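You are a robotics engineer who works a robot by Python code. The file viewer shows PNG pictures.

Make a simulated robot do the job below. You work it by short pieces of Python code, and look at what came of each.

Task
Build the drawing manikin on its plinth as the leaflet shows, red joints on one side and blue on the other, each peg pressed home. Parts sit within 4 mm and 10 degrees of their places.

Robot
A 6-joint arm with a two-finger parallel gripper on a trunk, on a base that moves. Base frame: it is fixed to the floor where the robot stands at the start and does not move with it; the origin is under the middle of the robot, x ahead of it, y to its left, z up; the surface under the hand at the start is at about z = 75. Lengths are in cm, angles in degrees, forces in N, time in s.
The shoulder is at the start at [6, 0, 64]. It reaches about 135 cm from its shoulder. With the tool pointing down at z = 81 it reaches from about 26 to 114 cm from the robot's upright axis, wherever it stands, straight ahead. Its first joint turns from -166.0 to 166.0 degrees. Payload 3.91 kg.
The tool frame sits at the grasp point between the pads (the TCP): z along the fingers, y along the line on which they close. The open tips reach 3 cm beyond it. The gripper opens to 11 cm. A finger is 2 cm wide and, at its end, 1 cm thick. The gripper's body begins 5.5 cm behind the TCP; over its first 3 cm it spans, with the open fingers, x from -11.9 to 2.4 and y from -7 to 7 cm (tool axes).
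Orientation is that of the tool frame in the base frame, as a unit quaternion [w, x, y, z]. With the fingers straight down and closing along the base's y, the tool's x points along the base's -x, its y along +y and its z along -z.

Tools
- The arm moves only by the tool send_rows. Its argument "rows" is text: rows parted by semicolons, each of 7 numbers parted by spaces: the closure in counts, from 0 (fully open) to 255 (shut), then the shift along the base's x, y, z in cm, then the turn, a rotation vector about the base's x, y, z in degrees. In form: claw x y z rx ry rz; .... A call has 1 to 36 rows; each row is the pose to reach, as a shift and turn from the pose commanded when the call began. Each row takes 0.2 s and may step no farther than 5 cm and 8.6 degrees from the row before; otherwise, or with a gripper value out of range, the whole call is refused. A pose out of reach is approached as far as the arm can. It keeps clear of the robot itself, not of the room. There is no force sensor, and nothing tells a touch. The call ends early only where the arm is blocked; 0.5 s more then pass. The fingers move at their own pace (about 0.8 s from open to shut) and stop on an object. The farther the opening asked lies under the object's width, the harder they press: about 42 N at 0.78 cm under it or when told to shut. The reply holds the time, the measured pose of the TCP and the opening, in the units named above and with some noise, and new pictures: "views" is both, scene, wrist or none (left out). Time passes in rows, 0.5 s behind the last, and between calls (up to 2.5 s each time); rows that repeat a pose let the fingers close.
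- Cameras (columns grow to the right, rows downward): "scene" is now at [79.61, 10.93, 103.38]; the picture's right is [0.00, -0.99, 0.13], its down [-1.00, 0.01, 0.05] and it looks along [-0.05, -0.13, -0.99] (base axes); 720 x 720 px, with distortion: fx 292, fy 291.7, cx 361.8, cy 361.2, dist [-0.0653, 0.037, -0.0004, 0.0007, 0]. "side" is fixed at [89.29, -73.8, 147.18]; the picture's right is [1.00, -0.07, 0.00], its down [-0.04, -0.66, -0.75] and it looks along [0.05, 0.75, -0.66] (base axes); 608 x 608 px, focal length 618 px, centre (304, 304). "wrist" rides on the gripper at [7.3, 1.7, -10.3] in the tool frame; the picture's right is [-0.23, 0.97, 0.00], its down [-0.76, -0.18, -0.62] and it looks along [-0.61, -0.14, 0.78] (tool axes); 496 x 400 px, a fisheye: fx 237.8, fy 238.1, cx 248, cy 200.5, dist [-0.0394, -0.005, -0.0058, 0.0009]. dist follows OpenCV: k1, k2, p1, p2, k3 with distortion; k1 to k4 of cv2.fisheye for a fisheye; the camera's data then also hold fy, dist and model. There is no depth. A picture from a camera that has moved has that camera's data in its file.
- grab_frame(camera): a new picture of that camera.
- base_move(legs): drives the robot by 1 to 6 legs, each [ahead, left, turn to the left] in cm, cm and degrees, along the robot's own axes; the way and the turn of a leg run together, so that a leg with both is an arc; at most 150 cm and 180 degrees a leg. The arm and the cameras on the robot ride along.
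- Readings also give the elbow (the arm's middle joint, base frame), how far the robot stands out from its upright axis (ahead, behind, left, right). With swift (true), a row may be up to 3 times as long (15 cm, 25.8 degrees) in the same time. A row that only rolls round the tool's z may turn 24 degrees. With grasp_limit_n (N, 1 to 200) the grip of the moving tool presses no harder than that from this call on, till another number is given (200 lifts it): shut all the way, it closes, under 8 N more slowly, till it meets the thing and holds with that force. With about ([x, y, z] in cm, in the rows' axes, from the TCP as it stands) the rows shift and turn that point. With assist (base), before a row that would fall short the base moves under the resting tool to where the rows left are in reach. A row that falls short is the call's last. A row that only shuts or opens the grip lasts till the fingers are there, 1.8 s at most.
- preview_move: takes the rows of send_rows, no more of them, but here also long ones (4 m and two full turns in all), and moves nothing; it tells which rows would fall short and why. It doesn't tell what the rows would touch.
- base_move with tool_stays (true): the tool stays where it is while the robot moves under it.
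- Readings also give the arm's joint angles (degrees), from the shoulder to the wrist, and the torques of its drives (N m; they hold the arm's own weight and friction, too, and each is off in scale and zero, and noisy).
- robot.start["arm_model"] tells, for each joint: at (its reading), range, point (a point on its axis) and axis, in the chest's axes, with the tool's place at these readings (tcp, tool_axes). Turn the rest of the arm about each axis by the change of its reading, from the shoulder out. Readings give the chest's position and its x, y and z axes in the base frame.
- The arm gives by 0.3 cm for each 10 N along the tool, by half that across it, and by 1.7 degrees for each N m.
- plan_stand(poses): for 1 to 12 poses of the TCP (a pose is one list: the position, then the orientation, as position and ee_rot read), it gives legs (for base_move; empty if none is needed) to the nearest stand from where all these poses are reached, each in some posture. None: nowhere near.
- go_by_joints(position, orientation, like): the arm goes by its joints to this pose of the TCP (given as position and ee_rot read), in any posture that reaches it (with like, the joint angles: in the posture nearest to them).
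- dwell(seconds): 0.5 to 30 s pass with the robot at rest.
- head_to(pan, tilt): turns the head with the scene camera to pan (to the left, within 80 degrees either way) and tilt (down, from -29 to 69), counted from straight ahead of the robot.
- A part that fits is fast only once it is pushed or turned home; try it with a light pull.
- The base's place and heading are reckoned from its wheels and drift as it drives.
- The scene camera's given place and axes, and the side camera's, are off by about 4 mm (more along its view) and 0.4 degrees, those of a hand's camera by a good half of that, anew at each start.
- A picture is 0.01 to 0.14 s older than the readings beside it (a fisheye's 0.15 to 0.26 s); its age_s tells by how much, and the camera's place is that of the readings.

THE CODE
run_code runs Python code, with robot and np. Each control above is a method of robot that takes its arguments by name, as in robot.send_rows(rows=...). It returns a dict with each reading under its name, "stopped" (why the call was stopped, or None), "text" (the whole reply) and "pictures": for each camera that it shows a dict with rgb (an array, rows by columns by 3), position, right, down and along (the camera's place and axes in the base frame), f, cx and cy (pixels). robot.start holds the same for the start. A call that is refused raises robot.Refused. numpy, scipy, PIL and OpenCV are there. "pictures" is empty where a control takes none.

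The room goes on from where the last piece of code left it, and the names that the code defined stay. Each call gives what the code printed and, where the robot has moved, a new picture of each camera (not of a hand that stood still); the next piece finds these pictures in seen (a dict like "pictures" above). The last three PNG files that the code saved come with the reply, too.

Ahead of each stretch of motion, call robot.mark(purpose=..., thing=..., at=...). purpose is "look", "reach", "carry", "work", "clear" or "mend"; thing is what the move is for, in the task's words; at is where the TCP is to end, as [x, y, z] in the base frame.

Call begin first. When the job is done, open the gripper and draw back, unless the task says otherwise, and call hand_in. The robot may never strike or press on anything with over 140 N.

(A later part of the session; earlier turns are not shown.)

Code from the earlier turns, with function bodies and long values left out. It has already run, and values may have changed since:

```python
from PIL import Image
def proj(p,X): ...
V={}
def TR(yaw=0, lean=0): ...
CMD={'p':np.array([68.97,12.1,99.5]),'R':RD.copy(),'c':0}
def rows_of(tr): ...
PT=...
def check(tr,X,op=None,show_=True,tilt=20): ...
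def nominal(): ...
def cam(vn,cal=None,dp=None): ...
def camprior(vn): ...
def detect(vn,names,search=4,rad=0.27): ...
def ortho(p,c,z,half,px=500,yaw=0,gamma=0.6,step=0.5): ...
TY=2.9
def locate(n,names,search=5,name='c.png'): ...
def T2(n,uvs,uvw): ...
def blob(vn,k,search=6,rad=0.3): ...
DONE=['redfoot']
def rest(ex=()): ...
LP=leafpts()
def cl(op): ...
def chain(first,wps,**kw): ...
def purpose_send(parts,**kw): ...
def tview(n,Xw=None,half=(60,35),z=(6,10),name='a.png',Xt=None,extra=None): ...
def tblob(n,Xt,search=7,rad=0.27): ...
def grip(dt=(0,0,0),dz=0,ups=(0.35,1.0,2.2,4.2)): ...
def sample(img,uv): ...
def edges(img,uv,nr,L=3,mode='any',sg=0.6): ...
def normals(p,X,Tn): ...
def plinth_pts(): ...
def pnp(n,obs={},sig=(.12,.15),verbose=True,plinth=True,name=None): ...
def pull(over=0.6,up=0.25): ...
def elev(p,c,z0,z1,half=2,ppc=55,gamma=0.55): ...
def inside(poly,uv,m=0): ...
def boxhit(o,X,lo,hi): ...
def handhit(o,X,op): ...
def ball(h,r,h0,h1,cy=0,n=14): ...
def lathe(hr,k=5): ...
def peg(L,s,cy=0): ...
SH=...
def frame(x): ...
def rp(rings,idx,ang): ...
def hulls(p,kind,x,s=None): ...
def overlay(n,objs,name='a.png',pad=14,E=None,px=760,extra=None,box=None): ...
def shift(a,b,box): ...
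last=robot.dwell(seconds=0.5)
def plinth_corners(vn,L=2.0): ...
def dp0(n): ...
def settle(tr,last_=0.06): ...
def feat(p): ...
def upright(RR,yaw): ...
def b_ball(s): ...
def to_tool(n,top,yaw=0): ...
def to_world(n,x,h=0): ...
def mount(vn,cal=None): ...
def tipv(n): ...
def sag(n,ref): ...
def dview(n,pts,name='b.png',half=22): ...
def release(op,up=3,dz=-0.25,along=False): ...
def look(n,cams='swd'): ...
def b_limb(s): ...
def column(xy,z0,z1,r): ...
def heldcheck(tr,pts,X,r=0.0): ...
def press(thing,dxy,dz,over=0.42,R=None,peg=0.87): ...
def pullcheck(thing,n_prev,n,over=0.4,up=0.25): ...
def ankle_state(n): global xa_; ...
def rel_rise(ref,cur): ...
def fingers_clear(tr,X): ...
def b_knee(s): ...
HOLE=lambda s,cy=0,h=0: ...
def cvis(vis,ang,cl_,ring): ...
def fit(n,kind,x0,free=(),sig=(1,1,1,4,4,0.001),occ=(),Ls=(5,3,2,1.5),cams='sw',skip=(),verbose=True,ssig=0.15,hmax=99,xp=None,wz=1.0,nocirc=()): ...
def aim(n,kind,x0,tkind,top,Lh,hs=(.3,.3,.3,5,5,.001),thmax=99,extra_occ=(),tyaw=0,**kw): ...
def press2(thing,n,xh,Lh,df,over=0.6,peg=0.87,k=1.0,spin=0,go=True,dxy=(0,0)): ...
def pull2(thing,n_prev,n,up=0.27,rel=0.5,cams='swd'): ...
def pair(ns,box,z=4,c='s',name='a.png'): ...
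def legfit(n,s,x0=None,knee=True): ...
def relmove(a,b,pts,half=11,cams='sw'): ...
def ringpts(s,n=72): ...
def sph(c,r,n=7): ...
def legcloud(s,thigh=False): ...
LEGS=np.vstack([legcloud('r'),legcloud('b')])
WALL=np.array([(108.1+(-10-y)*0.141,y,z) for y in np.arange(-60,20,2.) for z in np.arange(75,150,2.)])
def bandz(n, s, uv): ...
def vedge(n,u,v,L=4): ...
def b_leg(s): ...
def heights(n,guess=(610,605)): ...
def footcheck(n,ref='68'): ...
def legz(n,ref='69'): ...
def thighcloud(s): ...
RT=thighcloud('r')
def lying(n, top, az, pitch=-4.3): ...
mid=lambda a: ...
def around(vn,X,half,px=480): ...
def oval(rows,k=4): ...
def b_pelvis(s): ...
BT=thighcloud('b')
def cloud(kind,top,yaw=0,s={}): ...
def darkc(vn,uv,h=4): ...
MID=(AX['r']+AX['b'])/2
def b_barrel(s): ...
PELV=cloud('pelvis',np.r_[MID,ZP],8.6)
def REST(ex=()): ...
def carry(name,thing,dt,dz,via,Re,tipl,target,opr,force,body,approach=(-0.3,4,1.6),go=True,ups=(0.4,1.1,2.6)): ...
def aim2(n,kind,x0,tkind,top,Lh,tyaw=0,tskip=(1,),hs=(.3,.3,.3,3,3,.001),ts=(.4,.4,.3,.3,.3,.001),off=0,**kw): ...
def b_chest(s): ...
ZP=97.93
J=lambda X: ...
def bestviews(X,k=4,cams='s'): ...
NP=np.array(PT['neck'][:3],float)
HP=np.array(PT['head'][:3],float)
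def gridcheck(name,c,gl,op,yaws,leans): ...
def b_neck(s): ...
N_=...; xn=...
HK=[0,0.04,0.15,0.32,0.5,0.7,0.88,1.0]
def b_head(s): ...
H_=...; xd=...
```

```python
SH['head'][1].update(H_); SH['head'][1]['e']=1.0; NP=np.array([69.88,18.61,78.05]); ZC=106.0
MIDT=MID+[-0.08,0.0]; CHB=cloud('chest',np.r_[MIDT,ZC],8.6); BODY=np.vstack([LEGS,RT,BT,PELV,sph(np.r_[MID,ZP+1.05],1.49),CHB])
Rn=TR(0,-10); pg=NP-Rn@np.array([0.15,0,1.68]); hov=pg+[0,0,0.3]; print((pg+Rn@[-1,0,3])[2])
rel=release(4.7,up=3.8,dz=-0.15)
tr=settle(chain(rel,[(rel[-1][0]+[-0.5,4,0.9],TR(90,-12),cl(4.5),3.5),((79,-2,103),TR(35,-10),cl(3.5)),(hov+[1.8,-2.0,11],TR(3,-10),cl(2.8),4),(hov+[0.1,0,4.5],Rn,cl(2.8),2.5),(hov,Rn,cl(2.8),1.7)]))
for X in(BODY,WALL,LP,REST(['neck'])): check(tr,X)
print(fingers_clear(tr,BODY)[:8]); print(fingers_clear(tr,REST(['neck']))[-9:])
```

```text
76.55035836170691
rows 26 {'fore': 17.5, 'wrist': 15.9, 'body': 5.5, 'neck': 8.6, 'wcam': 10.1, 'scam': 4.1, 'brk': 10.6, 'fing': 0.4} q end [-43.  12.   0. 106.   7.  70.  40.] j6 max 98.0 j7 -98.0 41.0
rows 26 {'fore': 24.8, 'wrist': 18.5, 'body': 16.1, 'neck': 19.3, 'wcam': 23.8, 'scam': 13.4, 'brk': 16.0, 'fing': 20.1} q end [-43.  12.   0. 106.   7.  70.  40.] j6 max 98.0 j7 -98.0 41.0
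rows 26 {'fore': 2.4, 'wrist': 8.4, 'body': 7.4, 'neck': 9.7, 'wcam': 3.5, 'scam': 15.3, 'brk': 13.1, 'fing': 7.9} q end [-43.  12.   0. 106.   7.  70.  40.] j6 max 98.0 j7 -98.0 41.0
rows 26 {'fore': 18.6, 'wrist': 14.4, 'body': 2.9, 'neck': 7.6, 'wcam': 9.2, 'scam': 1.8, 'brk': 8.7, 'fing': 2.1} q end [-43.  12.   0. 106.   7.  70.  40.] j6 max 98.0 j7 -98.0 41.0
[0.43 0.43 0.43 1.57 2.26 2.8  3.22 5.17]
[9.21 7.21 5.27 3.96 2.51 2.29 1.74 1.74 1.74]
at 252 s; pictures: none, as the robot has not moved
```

```python
r=purpose_send([(('clear','chest'),tr[:4]),(('reach','neck'),tr[4:])]); look('91'); legz('91','87')
xn,_,E=fit('91','neck',to_tool('91',NP),sig=(.4,.4,.2,.3,.3,.001),skip=(2,),Ls=(7,4,2,1.5)); print(to_world('91',xn)[0],frame(xn)[0]+1.2*frame(xn)[1][:,2]); overlay('91',[('neck',xn)])
pd=cam('d91'); e=proj(pd,np.r_[MID,ZC-0.1])[0]; print(darkc('d91',e)-e, darkc('d90',e)-e, darkc('d89',e)-e)
```

```text
t 253.1 pos [86.71, -31.05, 110.12] err [-0.179  0.049  0.07 ] rot err [0.142 0.148 0.028] open 4.61 tq [-1.51, -25.08, -0.02, -20.8, -0.28, 0.01, 0.39] stopped None
t 258.6 pos [70.35, 18.61, 80.09] err [0.031 0.    0.112] rot err [0.238 0.098 0.094] open 2.82 tq [-1.38, -33.34, -0.05, -19.13, 0.02, -0.01, 0.4] stopped None
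side shifts vs 87 ('btoe', array([-0.02, -0.01], dtype=float32)) ('rtoe', array([ 0.02, -0.02], dtype=float32))
neck 91 [  0.001   0.063   2.152   0.354 -10.274   0.077] sd [0.01 0.   0.01 0.31 0.34] {} sp0:41/0.15 sc0:27/0.24 sc1:8/0.98 wp0:37/0.20 wp1:37/0.26
[69.927 18.671 78.029] [-0.213  0.056  3.333]
[-0.897 -1.128] [-0.324 -1.614] [-1.106 -1.467]
at 259 s; pictures: scene, wrist, side, a.png
```

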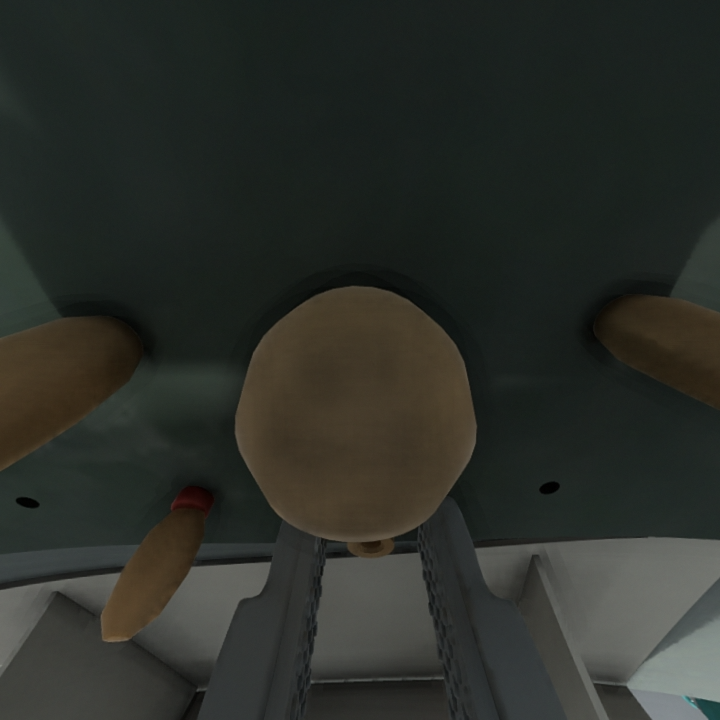

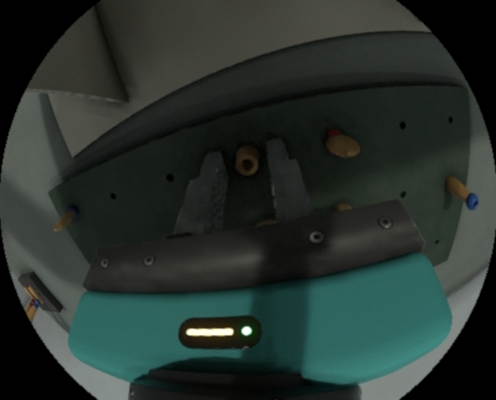

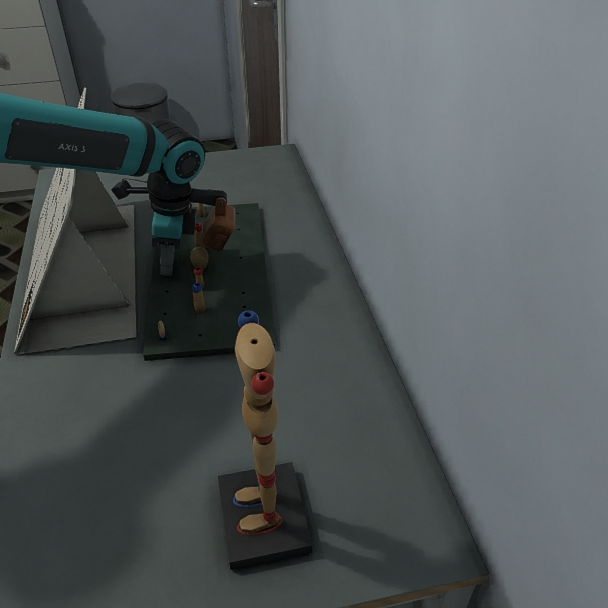

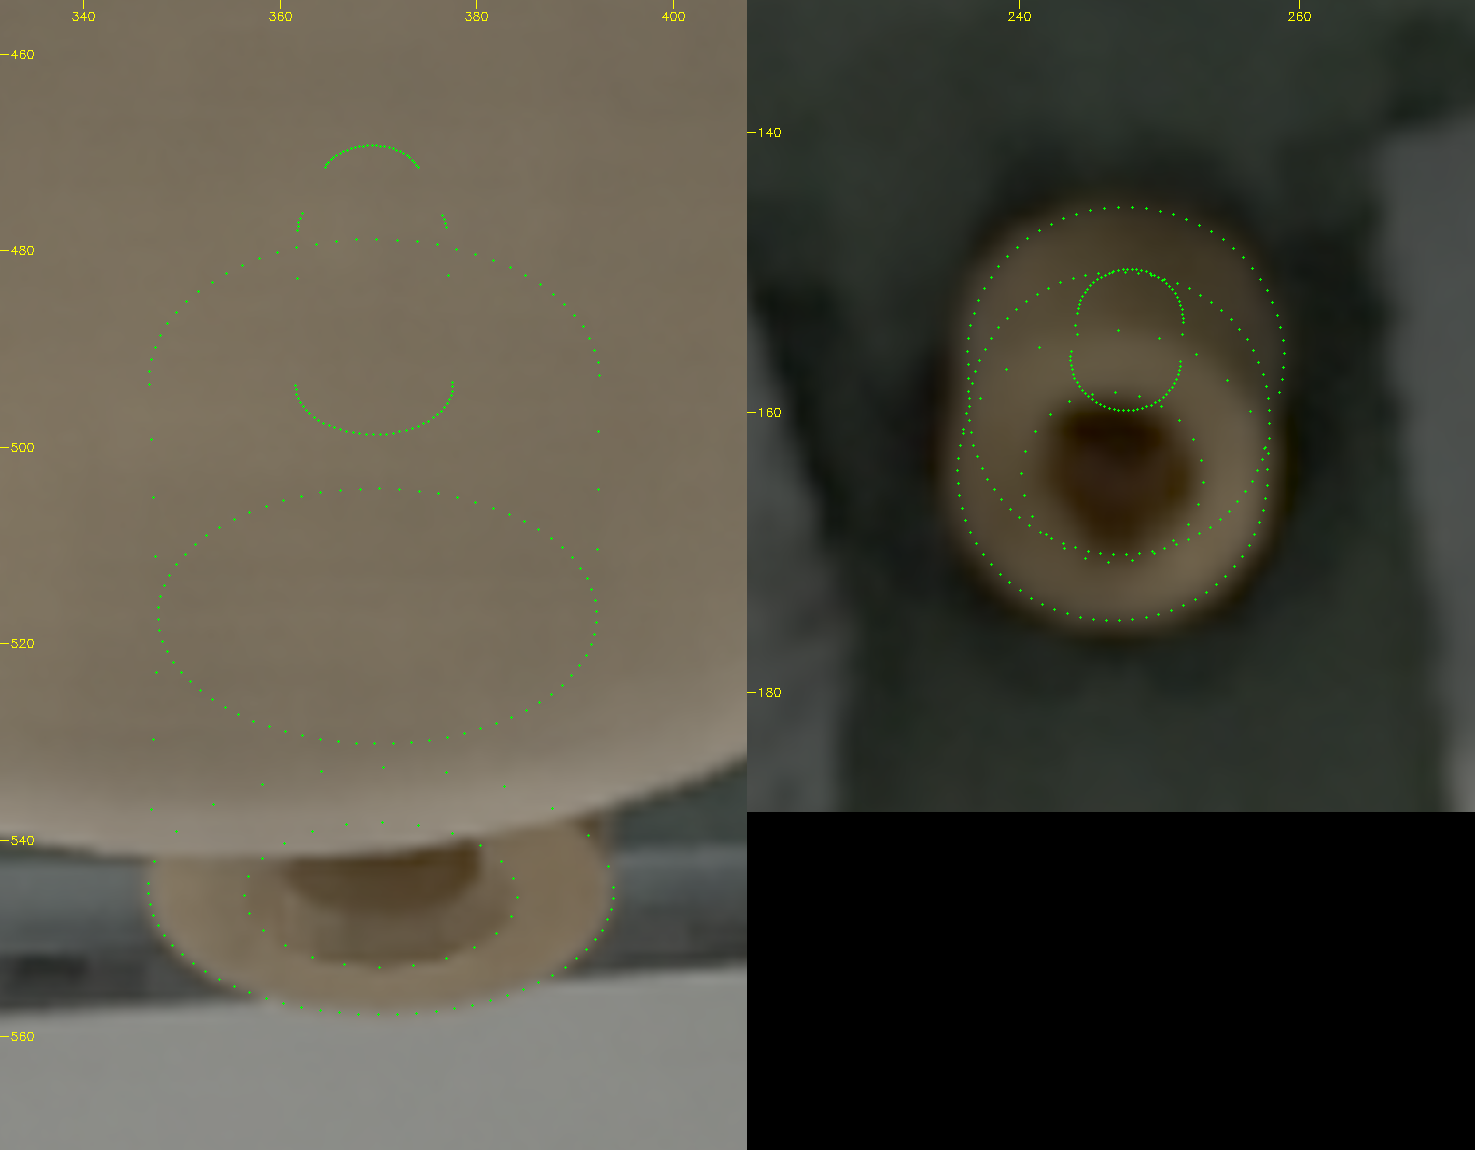

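```python
LN=1.70+0.87; t_,R_=frame(xn); dt=np.array([-0.07,0.06,0.4]); t_=t_-dt; tipl=t_+R_[:,2]*LN; Re=TR(6,-10)
tr=carry('neck','neck',dt,0,[([1.2,-0.8,6],None),((78.5,2,103),None)],Re,tipl,np.r_[MIDT,ZC+1.0],(1.15,1.6),20,BODY,approach=(-0.8,6,2.0))
look('92')
xh,xa,df=aim2('92','neck',np.r_[t_,xn[3:]],'chest',np.r_[MIDT,ZC],LN,tyaw=8.6,tskip=(3,),ts=(.4,.4,.3,.3,.3,1))
```

```text
rows 31 {'fore': 21.0, 'wrist': 21.4, 'body': 10.7, 'neck': 13.6, 'wcam': 15.1, 'scam': 10.3, 'brk': 16.2, 'fing': 2.2} q end [  3.   7.   0.  78.  -2. 105. -10.] j6 max 107.0 j7 -10.0 41.0
rows 31 {'fore': 21.8, 'wrist': 15.2, 'body': 19.0, 'neck': 16.3, 'wcam': 22.9, 'scam': 9.0, 'brk': 11.1, 'fing': 21.5} q end [  3.   7.   0.  78.  -2. 105. -10.] j6 max 107.0 j7 -10.0 41.0
rows 31 {'fore': 2.2, 'wrist': 8.4, 'body': 7.4, 'neck': 10.0, 'wcam': 4.0, 'scam': 15.2, 'brk': 13.4, 'fing': 8.5} q end [  3.   7.   0.  78.  -2. 105. -10.] j6 max 107.0 j7 -10.0 41.0
rows 31 {'fore': 18.2, 'wrist': 14.0, 'body': 2.5, 'neck': 7.2, 'wcam': 8.9, 'scam': 1.4, 'brk': 8.3, 'fing': 2.6} q end [  3.   7.   0.  78.  -2. 105. -10.] j6 max 107.0 j7 -10.0 41.0
held [np.float64(0.9), np.float64(3.3)] target [ 87.373 -31.474 111.283]
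t 260.5 pos [70.35, 18.57, 79.7] err [ 0.031 -0.1    0.128] rot err [ 0.01  -0.016  0.114] open 1.39 tq [-0.89, -33.14, -0.29, -18.99, -0.01, 0.09, 0.36] stopped None
t 266.6 pos [87.47, -31.66, 111.37] err [ 0.097 -0.186  0.087] rot err [0.419 0.13  0.175] open 1.39 tq [-1.46, -30.72, 0.03, -19.92, 0.04, 0.03, 0.37] stopped None
neck 92 [  0.083  -0.024   1.646  -1.26  -10.266   0.077] sd [0.01 0.   0.01 0.21 0.2 ] {} sp0:49/0.16 sp1:25/0.17 sp2:32/0.28 sc0:30/0.12 sc1:13/0.18 wp0:33/0.14 wp1:17/0.38
chest 92 [ -0.552   0.11    5.249   0.539 -10.402  -2.527] sd [0.   0.   0.   0.08 0.11] {} sp0:98/0.31 sp1:85/0.22 sp2:83/0.10 sc0:31/0.17 sc1:13/0.24 sc2:25/0.26 sc3:36/0.21 wp0:32/0.31 wp1:62/0.35 wp2:68/0.46 wc1:5/0.30
tip [ 87.036 -31.628 107.208] hole [ 87.012 -31.545 106.118] diff [ 0.024 -0.083  1.089] axis [-0.001  0.028 -1.   ] yaw 6.0 8.7
at 267 s; pictures: scene, wrist, side, a.png
```

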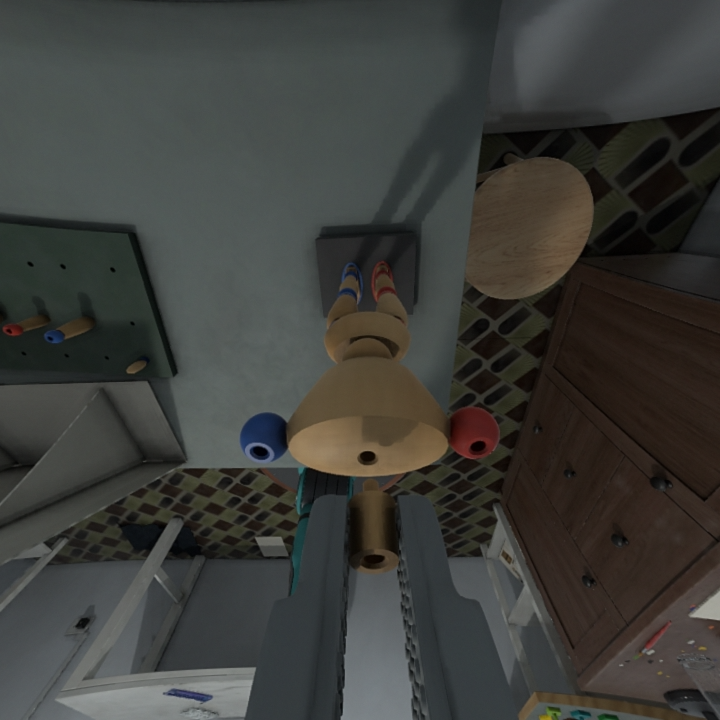

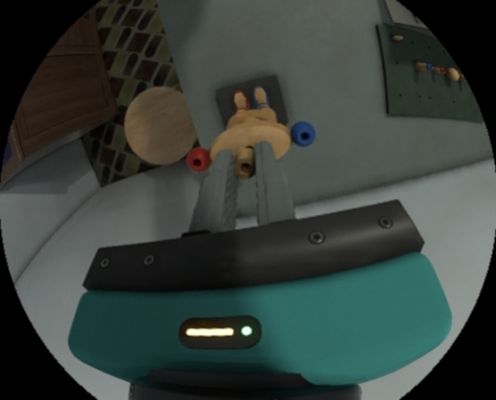

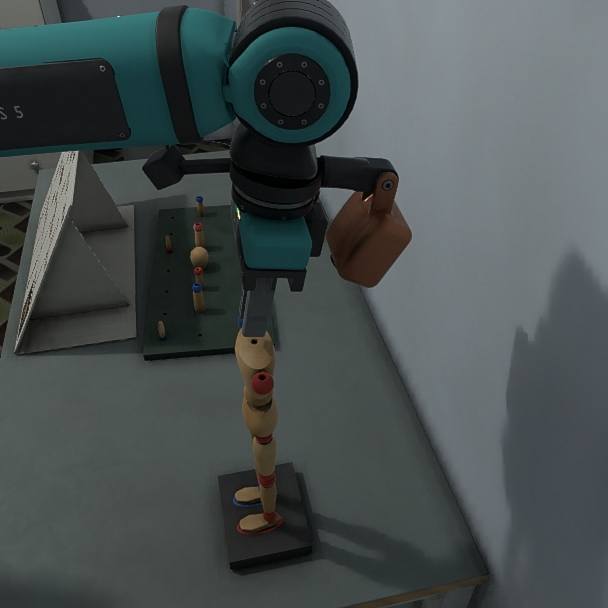

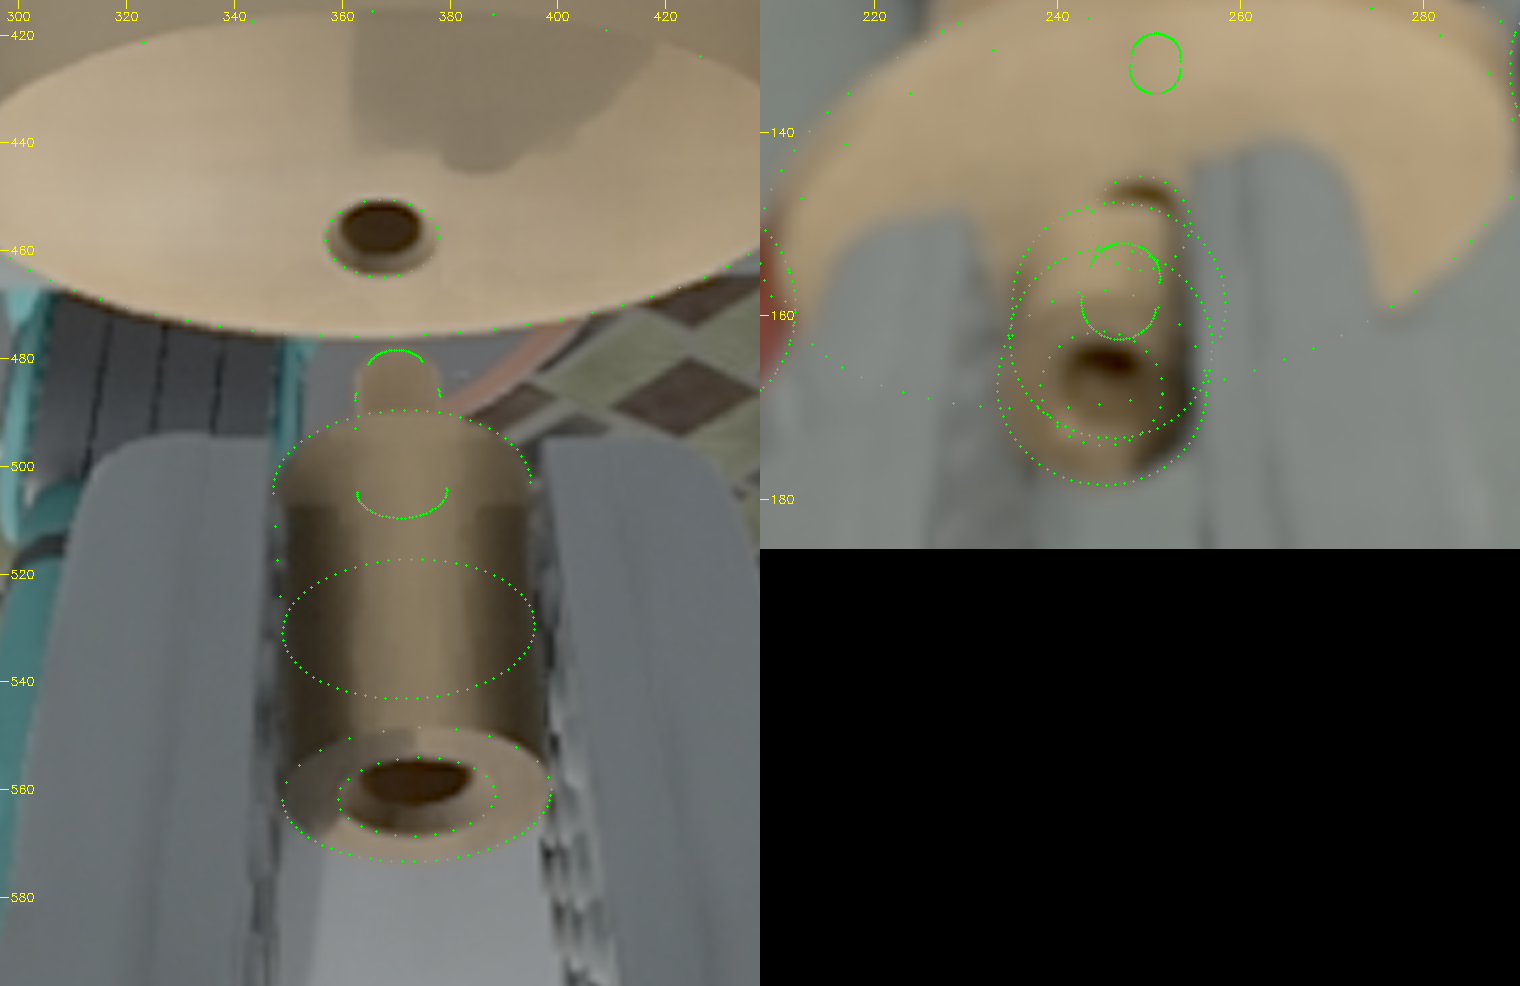

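```python
DONE.append('neck'); ZC=106.08
r=press2('neck','92',xh,LN,df,over=0.62,k=0.8); look('93')
x85,xa5,df5=aim2('93','neck',xh,'chest',np.r_[MIDT,ZC],1.70,tyaw=8.6,tskip=(3,),ts=(.4,.4,.3,.3,.3,1),skip=(2,))
if abs(df5[2])<0.15 and r['position'][2]-CMD['p'][2]>0.36:
    r=pull2('neck','93','94',up=0.19); print([shift(V['s93'],V['s94'],b)[0] for b in[(215,440,290,520),(460,435,520,510),(345,545,402,580)]],shift(V['d93'],V['d94'],(248,368,276,396))); legz('94','93')
```

```text
t 268.4 pos [87.33, -31.13, 109.32] err [-0.016  0.167  0.53 ] rot err [-0.003 -0.145  0.214] open 1.38 tq [-1.9, -19.93, -0.04, -12.83, 0.36, -0.34, 0.31] stopped None
neck 93 [  0.028  -0.012   1.606  -0.938 -10.589   0.077] sd [0.01 0.   0.01 0.36 0.23] {} sp0:51/0.18 sp1:10/0.80 sc0:31/0.15 sc1:13/0.22 wp0:29/0.27 wp1:23/1.09
chest 93 [ -0.216   0.004   3.323  -0.743 -10.324  -2.698] sd [0.   0.   0.   0.07 0.1 ] {} sp0:69/0.34 sp1:88/0.24 sp2:87/0.15 sc1:12/0.26 sc2:34/0.21 sc3:36/0.17 wp0:39/0.30 wp1:60/0.31 wp2:68/0.47 wc1:6/0.23
tip [ 86.969 -31.345 106.098] hole [ 86.896 -31.366 106.065] diff [0.073 0.021 0.034] axis [ 0.013 -0.006 -1.   ] yaw 6.0 8.8
t 269.4 pos [87.38, -31.42, 109.46] err [ 0.042 -0.206 -0.05 ] rot err [ 0.115 -0.023  0.316] open 1.39 tq [-0.65, -30.13, -0.14, -21.05, -0.01, 0.21, 0.29] stopped None
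rise by readings 0.14 by cameras 0.07 torque change [  1.2 -10.2  -0.1  -8.2  -0.4   0.6  -0. ]
[array([ 0.34, -0.62], dtype=float32), array([0.24, 0.26], dtype=float32), array([-0.08,  0.19], dtype=float32)] (array([ 0.03, -1.03], dtype=float32), 0.981)
side shifts vs 93 ('btoe', array([-0.02,  0.01], dtype=float32)) ('rtoe', array([-0.,  0.], dtype=float32))
at 269 s; pictures: scene, wrist, side, a.png
```

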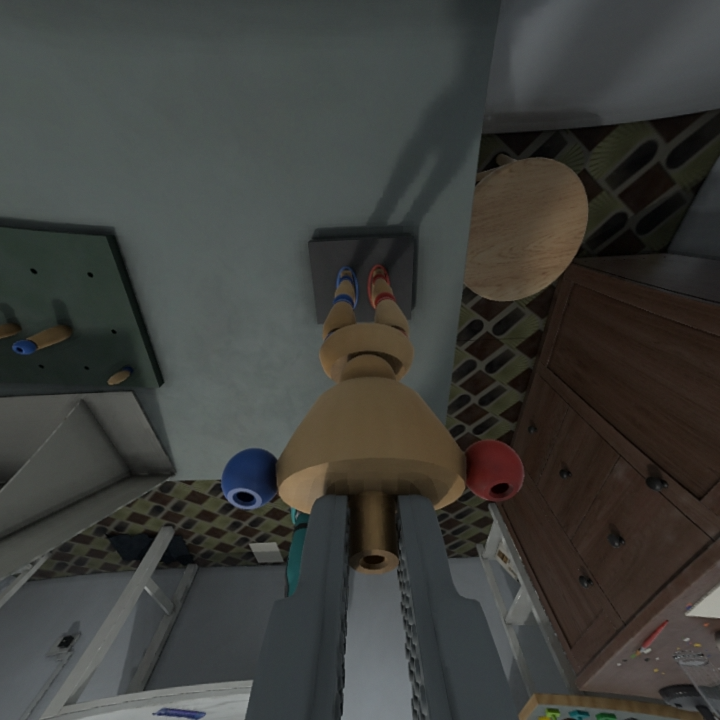

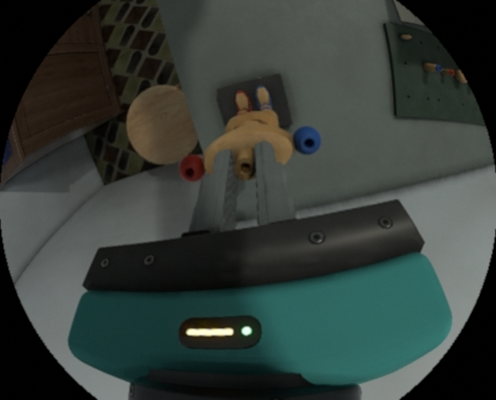

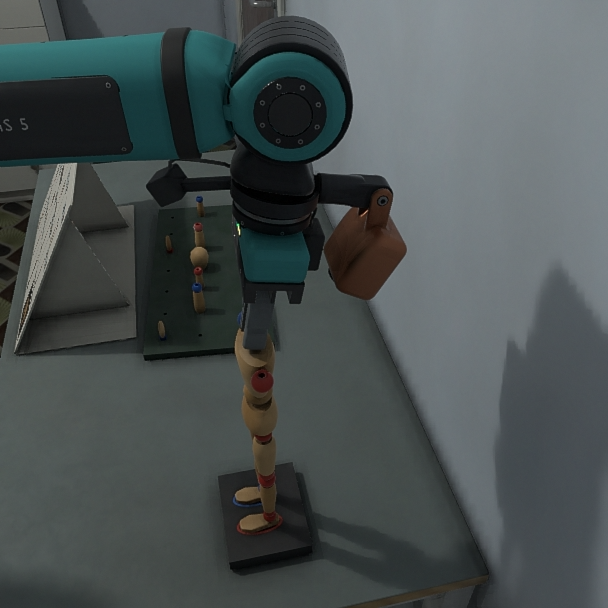

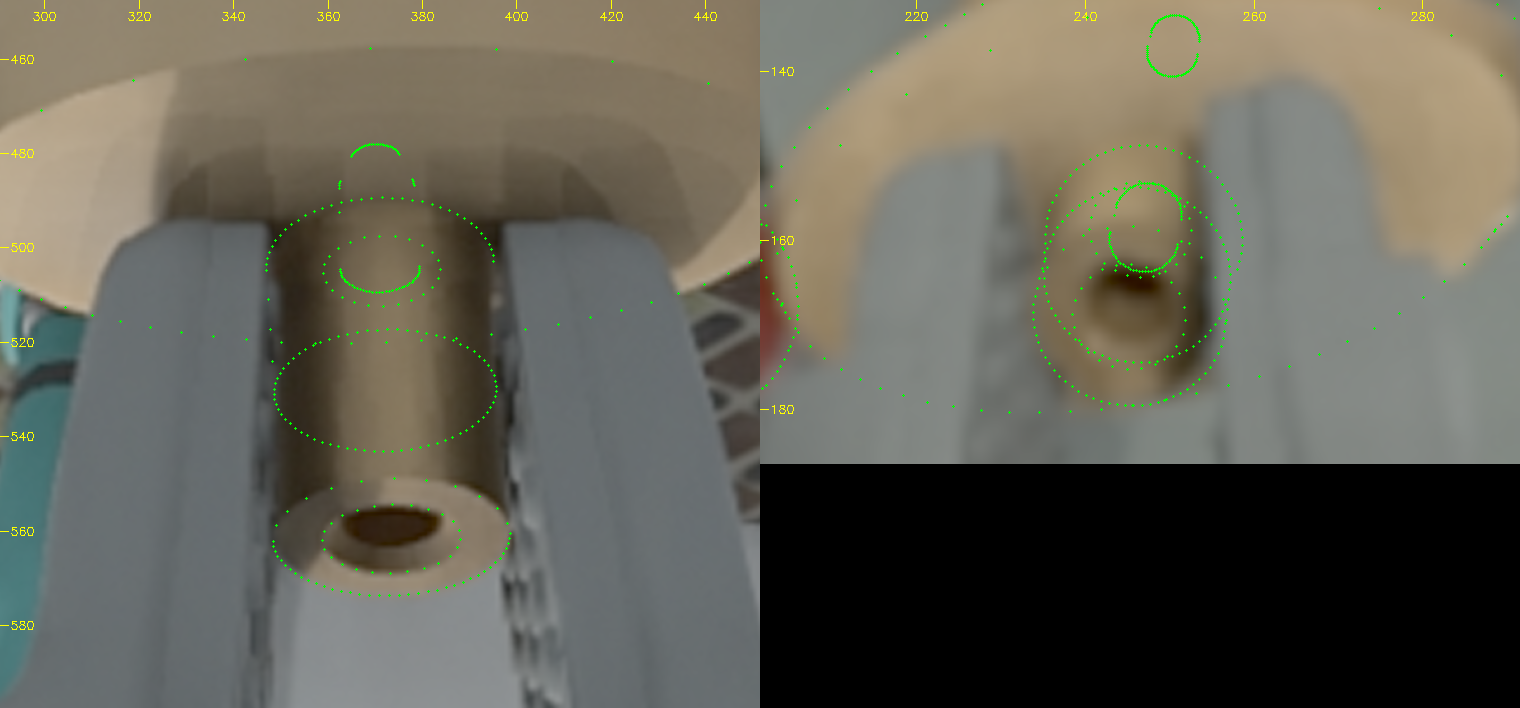

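```python
for nm,b in dict(finger=(243,330,268,350),shoulder=(249,368,276,394),waist=(242,392,276,412),pelvis=(240,414,280,440),hip=(252,432,276,446),knee=(254,470,280,492)).items():
    o=[]
    for a_,b_ in(('92','93'),('93','94'),('92','94')):
        try: o.append(shift(V['d'+a_],V['d'+b_],b))
        except Exception: o.append(None)
    print(nm,*o)
for nm,b in dict(plinthL=(300,225,335,262),plinthR=(398,225,425,262),feet=(332,260,395,290),knees=(328,288,402,312),pelvisL=(312,330,345,372),pelvisR=(390,330,420,372),waist=(340,345,400,380),chestL=(275,400,330,470),shL=(215,440,290,520),shR=(460,435,530,510)).items(): print(nm,shift(V['s93'],V['s94'],b))
print(camprior('w93'),camprior('w94'),camprior('s93'),camprior('s94'))
pair(['92','93','94'],(228,340,298,450),7,c='d')
```

```text
finger (array([-4.15, -8.54], dtype=float32), 0.327) (array([ 0.15, -1.01], dtype=float32), 0.983) None
shoulder (array([-0.64, -1.34], dtype=float32), 0.899) (array([ 0.02, -1.02], dtype=float32), 0.98) (array([-0.65, -2.29], dtype=float32), 0.902)
waist (array([-0.28, -0.7 ], dtype=float32), 0.961) (array([-0.12, -0.63], dtype=float32), 0.987) (array([-0.4 , -1.34], dtype=float32), 0.917)
pelvis (array([-0.22, -0.22], dtype=float32), 0.86) (array([-0.01, -0.26], dtype=float32), 0.963) (array([-0.26, -0.72], dtype=float32), 0.952)
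hip (array([-0.29, -0.59], dtype=float32), 0.961) (array([0.01, 0.05], dtype=float32), 0.961) (array([-0.28, -0.56], dtype=float32), 0.95)
knee (array([-0.04, -0.18], dtype=float32), 0.969) (array([-0.  ,  0.18], dtype=float32), 0.963) (array([-0.07, -0.  ], dtype=float32), 0.989)
plinthL (array([ 0.82, -0.59], dtype=float32), 0.998)
plinthR (array([ 0.71, -0.41], dtype=float32), 0.963)
feet (array([ 0.77, -0.61], dtype=float32), 0.976)
knees (array([ 0.99, -0.63], dtype=float32), 0.977)
pelvisL (array([ 1.28, -0.17], dtype=float32), 0.978)
pelvisR (array([1.  , 0.06], dtype=float32), 0.994)
waist (array([ 0.85, -0.03], dtype=float32), 0.997)
chestL (array([ 0.18, -0.11], dtype=float32), 0.94)
shL (array([ 0.34, -0.62], dtype=float32), 0.988)
shR (array([0.33, 0.25], dtype=float32), 0.962)
[-0.157 -0.154  0.079 -0.026 -0.083 -0.11 ] [-0.127  0.225 -0.023 -0.107  0.014 -0.086] [-0.027 -0.19   0.061 -0.057 -0.002  0.041] [-0.063  0.132  0.002 -0.063  0.036 -0.047]
at 269 s; pictures: a.png
```

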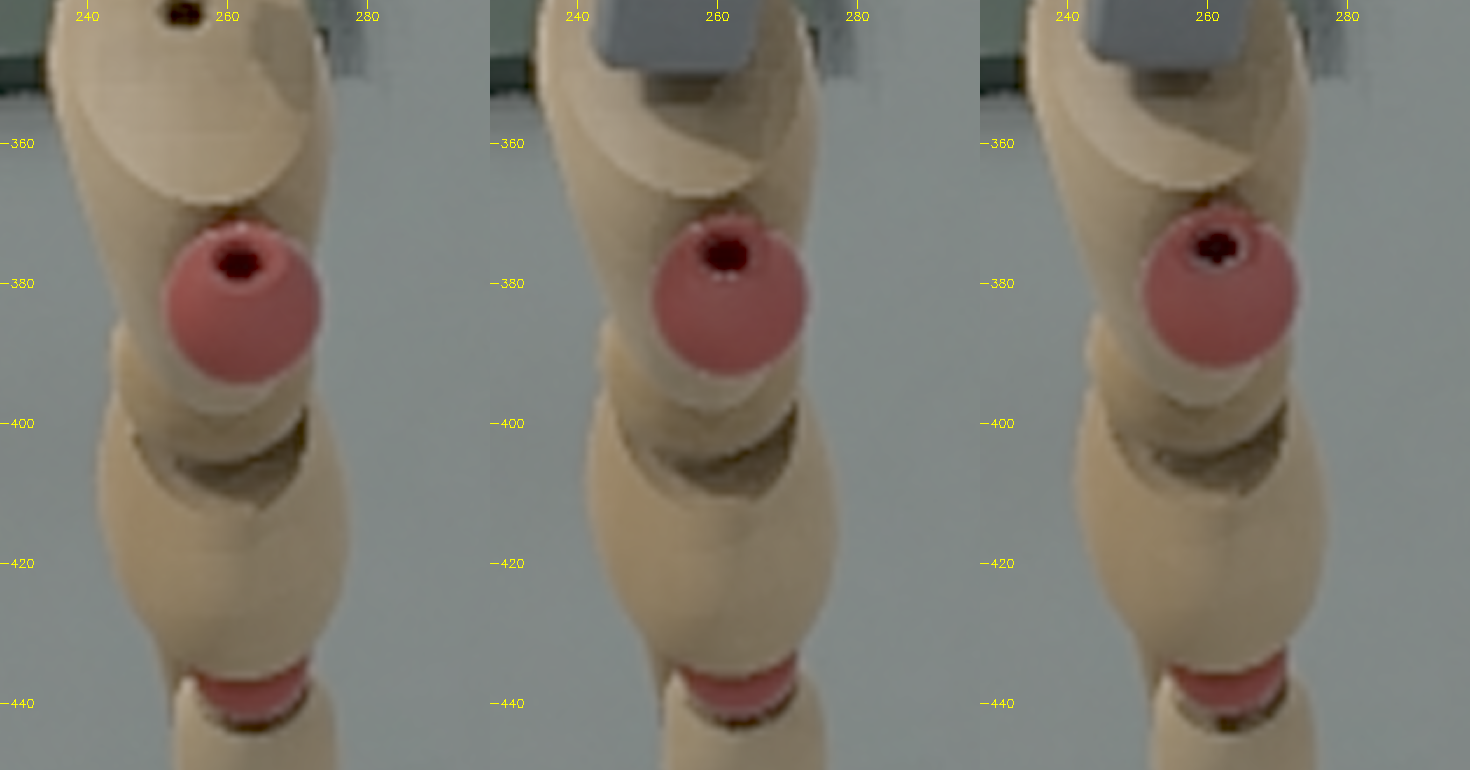

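```python
R=CMD['R']; p=CMD['p']+[0.03,-0.22,0.13]
r=purpose_send([(('work','neck'),[(p-[0,0,0.07],R,255),(p,R,255)])]); look('95')
print([shift(V['s93'],V['s95'],b)[0] for b in[(215,440,290,520),(460,435,530,510),(345,545,402,580),(300,225,335,262)]])
for nm,b in dict(shoulder=(249,368,276,394),waist=(242,392,276,412),hip=(252,432,276,446),knee=(254,470,280,492)).items(): print(nm,shift(V['d93'],V['d95'],b),shift(V['d92'],V['d95'],b))
```

```text
t 270.1 pos [87.37, -31.45, 109.71] err [ 0.002 -0.016  0.07 ] rot err [ 0.229 -0.017  0.306] open 1.39 tq [-0.42, -29.9, -0.12, -21.13, -0.13, 0.23, 0.33] stopped None
[array([-0.05, -0.21], dtype=float32), array([ 0.01, -0.17], dtype=float32), array([-0.06,  0.21], dtype=float32), array([-0.72, -0.75], dtype=float32)]
shoulder (array([0.25, 0.09], dtype=float32), 0.957) (array([-0.35, -1.32], dtype=float32), 0.889)
waist (array([0.16, 0.03], dtype=float32), 0.992) (array([-0.18, -0.7 ], dtype=float32), 0.979)
hip (array([0.31, 0.52], dtype=float32), 0.901) (array([0.04, 0.05], dtype=float32), 0.904)
knee (array([0.02, 0.39], dtype=float32), 0.891) (array([-0.03,  0.23], dtype=float32), 0.949)
at 270 s; pictures: scene, wrist, side
```

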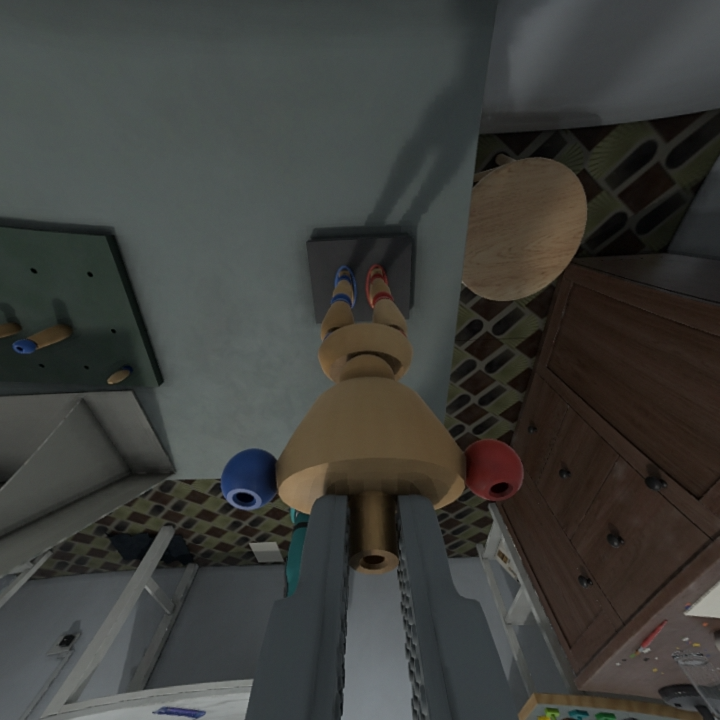

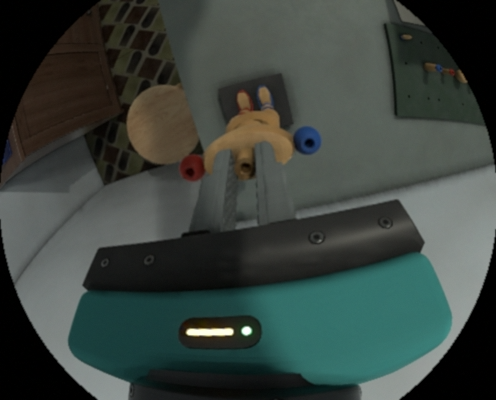

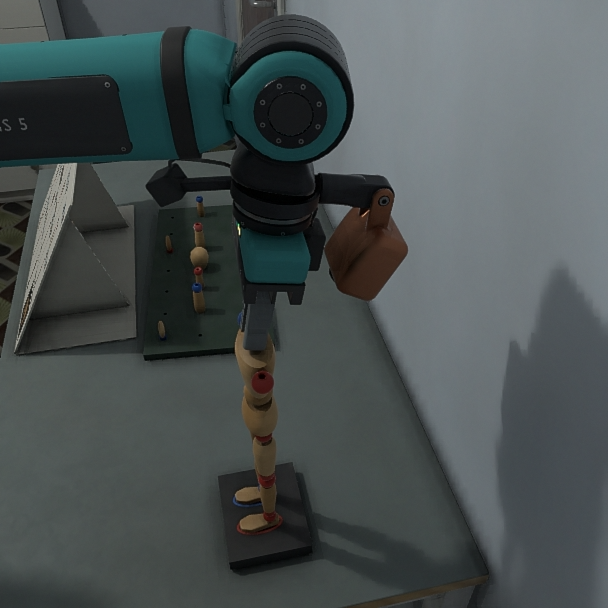

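```python
for nm,b in dict(feet=(332,260,395,290),knees=(328,288,402,312),thighL=(322,305,356,326),thighR=(374,305,410,326),pelvisL=(312,330,345,372),pelvisR=(390,330,420,372),pelvistop=(335,316,400,332),waist=(340,350,400,380),chestL=(275,400,330,470)).items(): print(nm,shift(V['s93'],V['s94'],b)[0],shift(V['s93'],V['s95'],b)[0])
pair(['93','94','95'],(305,255,425,395),4.2); pair(['91','92','93','94','95'],(238,385,284,500),6.5,c='d',name='b.png')
```

```text
feet [ 0.77 -0.61] [-1.02 -0.95]
knees [ 0.99 -0.63] [-1.05 -1.13]
thighL [ 1.38 -0.39] [-0.9  -0.53]
thighR [ 1.54 -0.1 ] [-0.42 -0.61]
pelvisL [ 1.28 -0.17] [ 0.54 -0.44]
pelvisR [1.   0.06] [0.11 0.01]
pelvistop [ 1.08 -0.15] [ 0.09 -0.3 ]
waist [ 0.85 -0.03] [ 0.1  -0.01]
chestL [ 0.18 -0.11] [0.03 0.  ]
at 270 s; pictures: a.png, b.png
```

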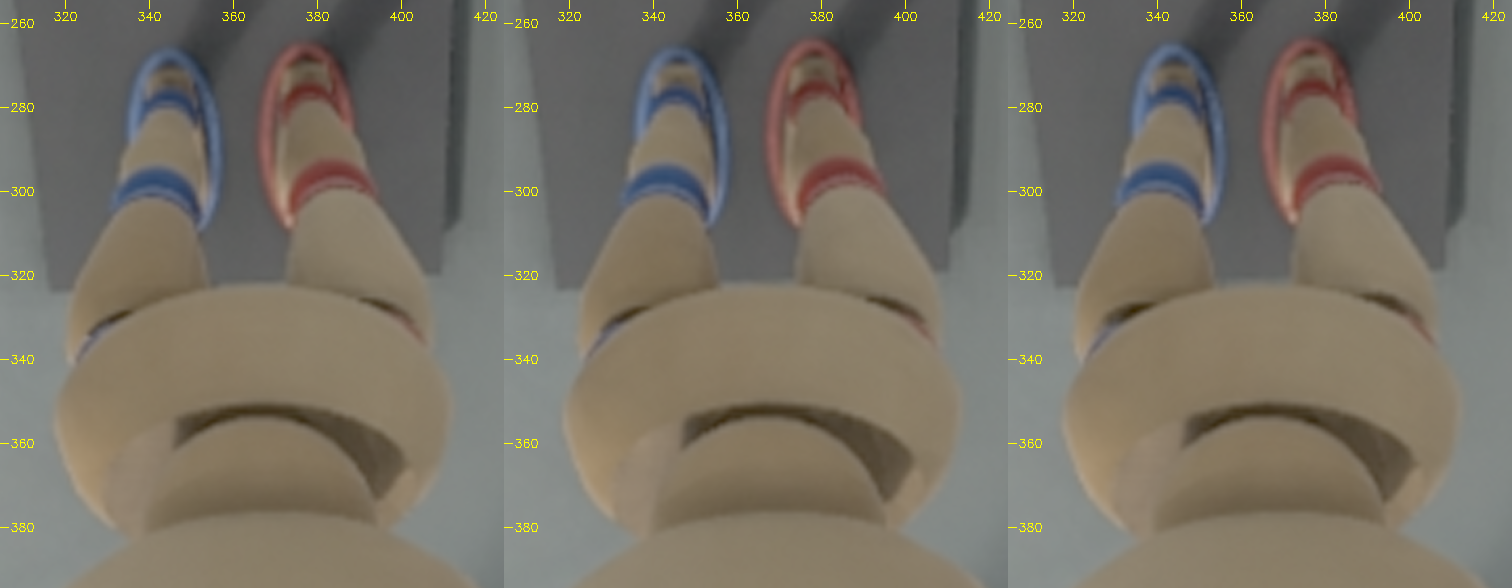

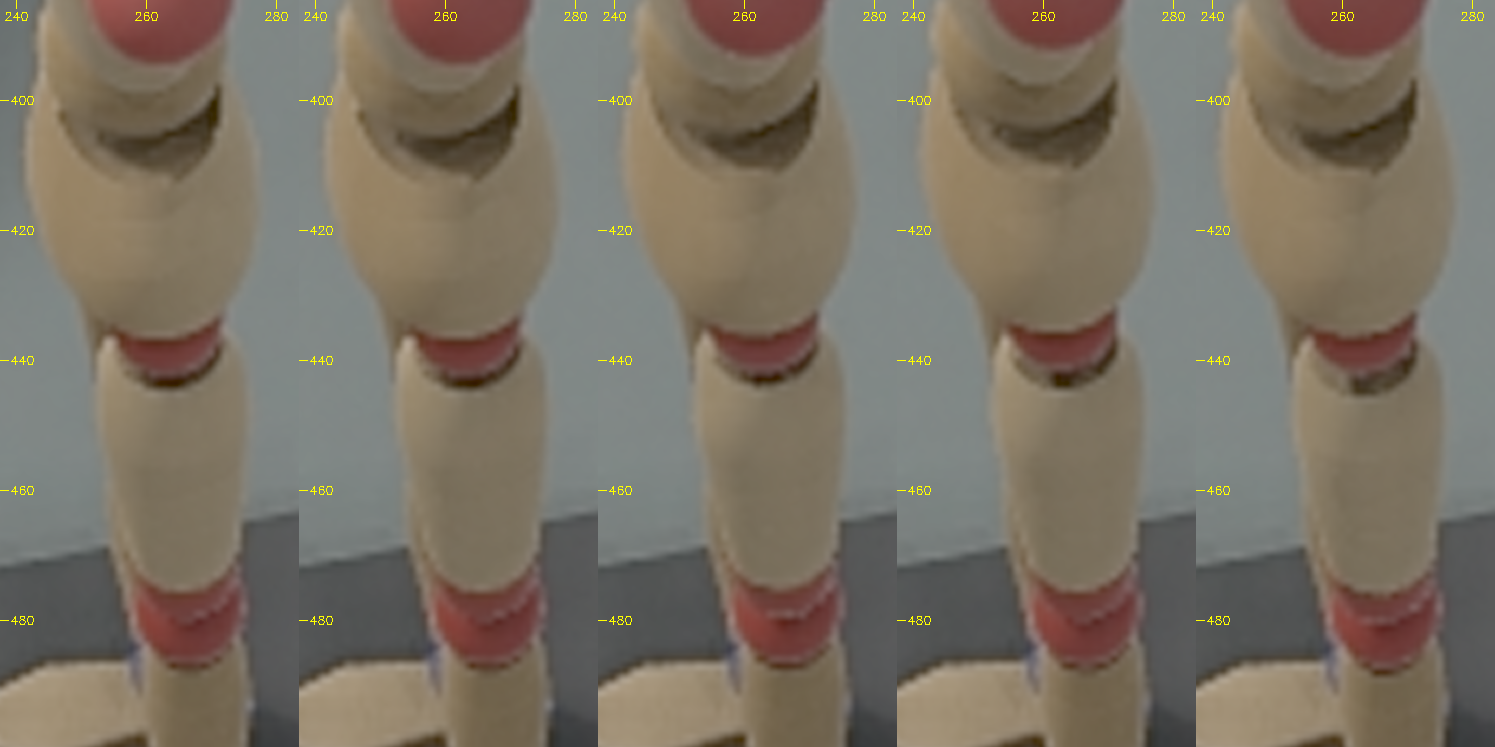

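```python
NECKC=column(MIDT,ZC,ZC+1.72,0.75); UPPER=np.vstack([sph(np.r_[MIDT,ZP+1.15],1.49),cloud('chest',np.r_[MIDT,ZC+0.1],8.6),NECKC+[0,0,0.1]]); LOWER=np.vstack([LEGS,RT,BT])
gc=np.r_[MID+[-0.05,0],ZP+0.13-1.98]
for yaw,lean,gl,op in[(8.6,-30,(0.35,0,2.1),6.9),(8.6,-33,(0.35,0,2.1),6.9),(8.6,-36,(0.3,0,2.1),6.9),(98.6,-55,(0,0,2.0),4.8),(98.6,-62,(0,0,2.0),4.8),(-81.4,-62,(0,0,2.0),4.8)]:
    R=TR(yaw,lean); p=gc-R@np.array(gl); tr=[(p+[0,0,1.4],R,cl(op)),(p,R,cl(op))]; print(yaw,lean,p.round(1))
    check(tr[1:],UPPER); a=check(tr,LOWER,show_=False); b=check(tr,WALL,show_=False); c_=check(tr,REST(),show_=False); print('   legs',min(a.values()),'wall',min(b.values()),'tray',min(c_.values()),'fingers',fingers_clear(tr[1:],UPPER),fingers_clear(tr[1:],LOWER))
print(robot.start['arm_model'].keys() if isinstance(robot.start['arm_model'],dict) else [j.get('range') for j in robot.start['arm_model']])
am=robot.start['arm_model']; print({k:(v if k not in('point','axis') else '') for k,v in am.items()} if isinstance(am,dict) else '')
```

```text
8.6 -30 [ 88.4 -31.3  97.7]
rows 1 {'fore': 5.5, 'wrist': 8.9, 'body': 0.4, 'neck': 2.6, 'wcam': 1.1, 'scam': 7.1, 'brk': 5.4, 'fing': 1.9} q end [  2.  14.   0.  86.  -6. 109. -11.] j6 max 109.0 j7 -11.0 -11.0
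   legs 1.2 wall 6.0 tray 34.1 fingers [1.89] [1.2]
8.6 -33 [ 88.5 -31.3  97.7]
rows 1 {'fore': 5.1, 'wrist': 9.4, 'body': 0.7, 'neck': 3.1, 'wcam': 1.4, 'scam': 7.3, 'brk': 5.9, 'fing': 2.0} q end [  2.  15.   0.  85.  -6. 112. -11.] j6 max 112.0 j7 -11.0 -11.0
   legs 1.1 wall 5.8 tray 34.2 fingers [2.04] [1.16]
8.6 -36 [ 88.5 -31.3  97.6]
rows 1 {'fore': 4.7, 'wrist': 9.9, 'body': 1.1, 'neck': 3.5, 'wcam': 1.7, 'scam': 7.4, 'brk': 6.3, 'fing': 2.1} q end [  2.  16.   0.  85.  -7. 115. -11.] j6 max 115.0 j7 -11.0 -11.0
   legs 1.1 wall 5.6 tray 34.2 fingers [2.13] [1.13]
98.6 -55 [ 86.8 -29.9  97.2]
rows 1 {'fore': 10.9, 'wrist': 8.8, 'body': 1.4, 'neck': 2.6, 'wcam': 1.9, 'scam': 8.0, 'brk': 5.5, 'fing': 1.3} q end [-13.   3.   0. 107. -55.  83. -71.] j6 max 83.0 j7 -71.0 -71.0
   legs 2.2 wall 16.9 tray 21.7 fingers [1.33] [2.23]
98.6 -62 [ 86.8 -29.8  97. ]
rows 1 {'fore': 11.4, 'wrist': 9.7, 'body': 2.4, 'neck': 3.8, 'wcam': 2.6, 'scam': 8.3, 'brk': 6.7, 'fing': 1.4} q end [-14.   4.   0. 108. -62.  85. -68.] j6 max 85.0 j7 -68.0 -68.0
   legs 2.1 wall 16.9 tray 20.8 fingers [1.43] [2.15]
-81.4 -62 [ 87.3 -33.3  97. ]
rows 1 {'fore': 9.2, 'wrist': 9.7, 'body': 2.4, 'neck': 3.8, 'wcam': 2.6, 'scam': 8.3, 'brk': 6.7, 'fing': 1.4} q end [ 20.  12.   0.  99.  53. 104.  58.] j6 max 104.0 j7 58.0 58.0
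   legs 2.1 wall 16.7 tray 36.8 fingers [1.42] [2.13]
dict_keys(['at', 'range', 'point', 'axis', 'slides', 'tcp', 'tool_axes'])
{'at': [-10.89, 4.22, 0.0, 93.15, -0.03, 82.48, 10.88], 'range': [[-164.0, 164.0], [-84.0, 118.0], [0.0, 0.0], [2.0, 147.0], [-164.0, 164.0], [-115.0, 115.0], [-172.0, 172.0]], 'point': '', 'axis': '', 'slides': [False, False, False, False, False, False, False], 'tcp': [62.4, 12.01, 36.13], 'tool_axes': [[-1.0, -0.0002, -0.0059], [-0.0002, 1.0, 0.0005], [0.0059, 0.0005, -1.0]]}
at 270 s; pictures: none, as the robot has not moved
```

```python
Rs=TR(98.6,-62); gl=np.array([0,0,2.0]); pg=gc-Rs@gl; R=CMD['R']; p=CMD['p']+[0.0,0,-0.12]; c=cl(2.6)
first=[(p,R,255),(p,R,c),(p,R,c),(p+[0,0,0.8],R,c),(p+[0,0,2.4],R,c)]
tr=settle(chain(first,[(p+[-0.3,3.5,3.4],TR(20,-13),cl(3),3),((85.8,-20.5,108.5),TR(72,-35),cl(4.5),3),((85.5,-21.5,101),TR(95,-57),cl(5.2),3),(pg-Rs[:,2]*3.5+[0,0,-0.3],Rs,cl(5.2),2.2),(pg,Rs,cl(5.2),1.5)]))
PELV=cloud('pelvis',np.r_[MID+[-0.05,0],ZP+0.13],8.6); FIG=np.vstack([UPPER,LOWER,PELV])
for X in(FIG,WALL,LP,REST()): check(tr,X)
print(fingers_clear(tr,FIG)); print(robot.preview_move(rows=rows_of(tr))['text'][:200])
```

```text
rows 26 {'fore': 11.4, 'wrist': 9.7, 'body': 2.4, 'neck': 3.8, 'wcam': 2.6, 'scam': 5.2, 'brk': 6.7, 'fing': 0.0} q end [-14.   4.   0. 108. -62.  85. -68.] j6 max 111.0 j7 -68.0 -9.0
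rows 26 {'fore': 19.2, 'wrist': 12.9, 'body': 13.5, 'neck': 13.7, 'wcam': 20.5, 'scam': 8.0, 'brk': 10.1, 'fing': 18.6} q end [-14.   4.   0. 108. -62.  85. -68.] j6 max 111.0 j7 -68.0 -9.0
rows 26 {'fore': 16.2, 'wrist': 18.4, 'body': 21.1, 'neck': 21.0, 'wcam': 24.7, 'scam': 20.9, 'brk': 21.4, 'fing': 26.7} q end [-14.   4.   0. 108. -62.  85. -68.] j6 max 111.0 j7 -68.0 -9.0
rows 26 {'fore': 28.4, 'wrist': 23.8, 'body': 27.6, 'neck': 26.9, 'wcam': 32.6, 'scam': 18.6, 'brk': 21.1, 'fing': 29.9} q end [-14.   4.   0. 108. -62.  85. -68.] j6 max 111.0 j7 -68.0 -9.0
[0.   0.42 0.42 0.54 1.12 1.33 1.91 2.31 2.82 3.45 3.44 3.29 3.17 3.13 3.07 2.76 2.77 3.51 4.56 4.7  2.93 1.44 0.82 0.71 0.71 0.71]
every row is in reach
at 270 s; pictures: scene, wrist, side
```

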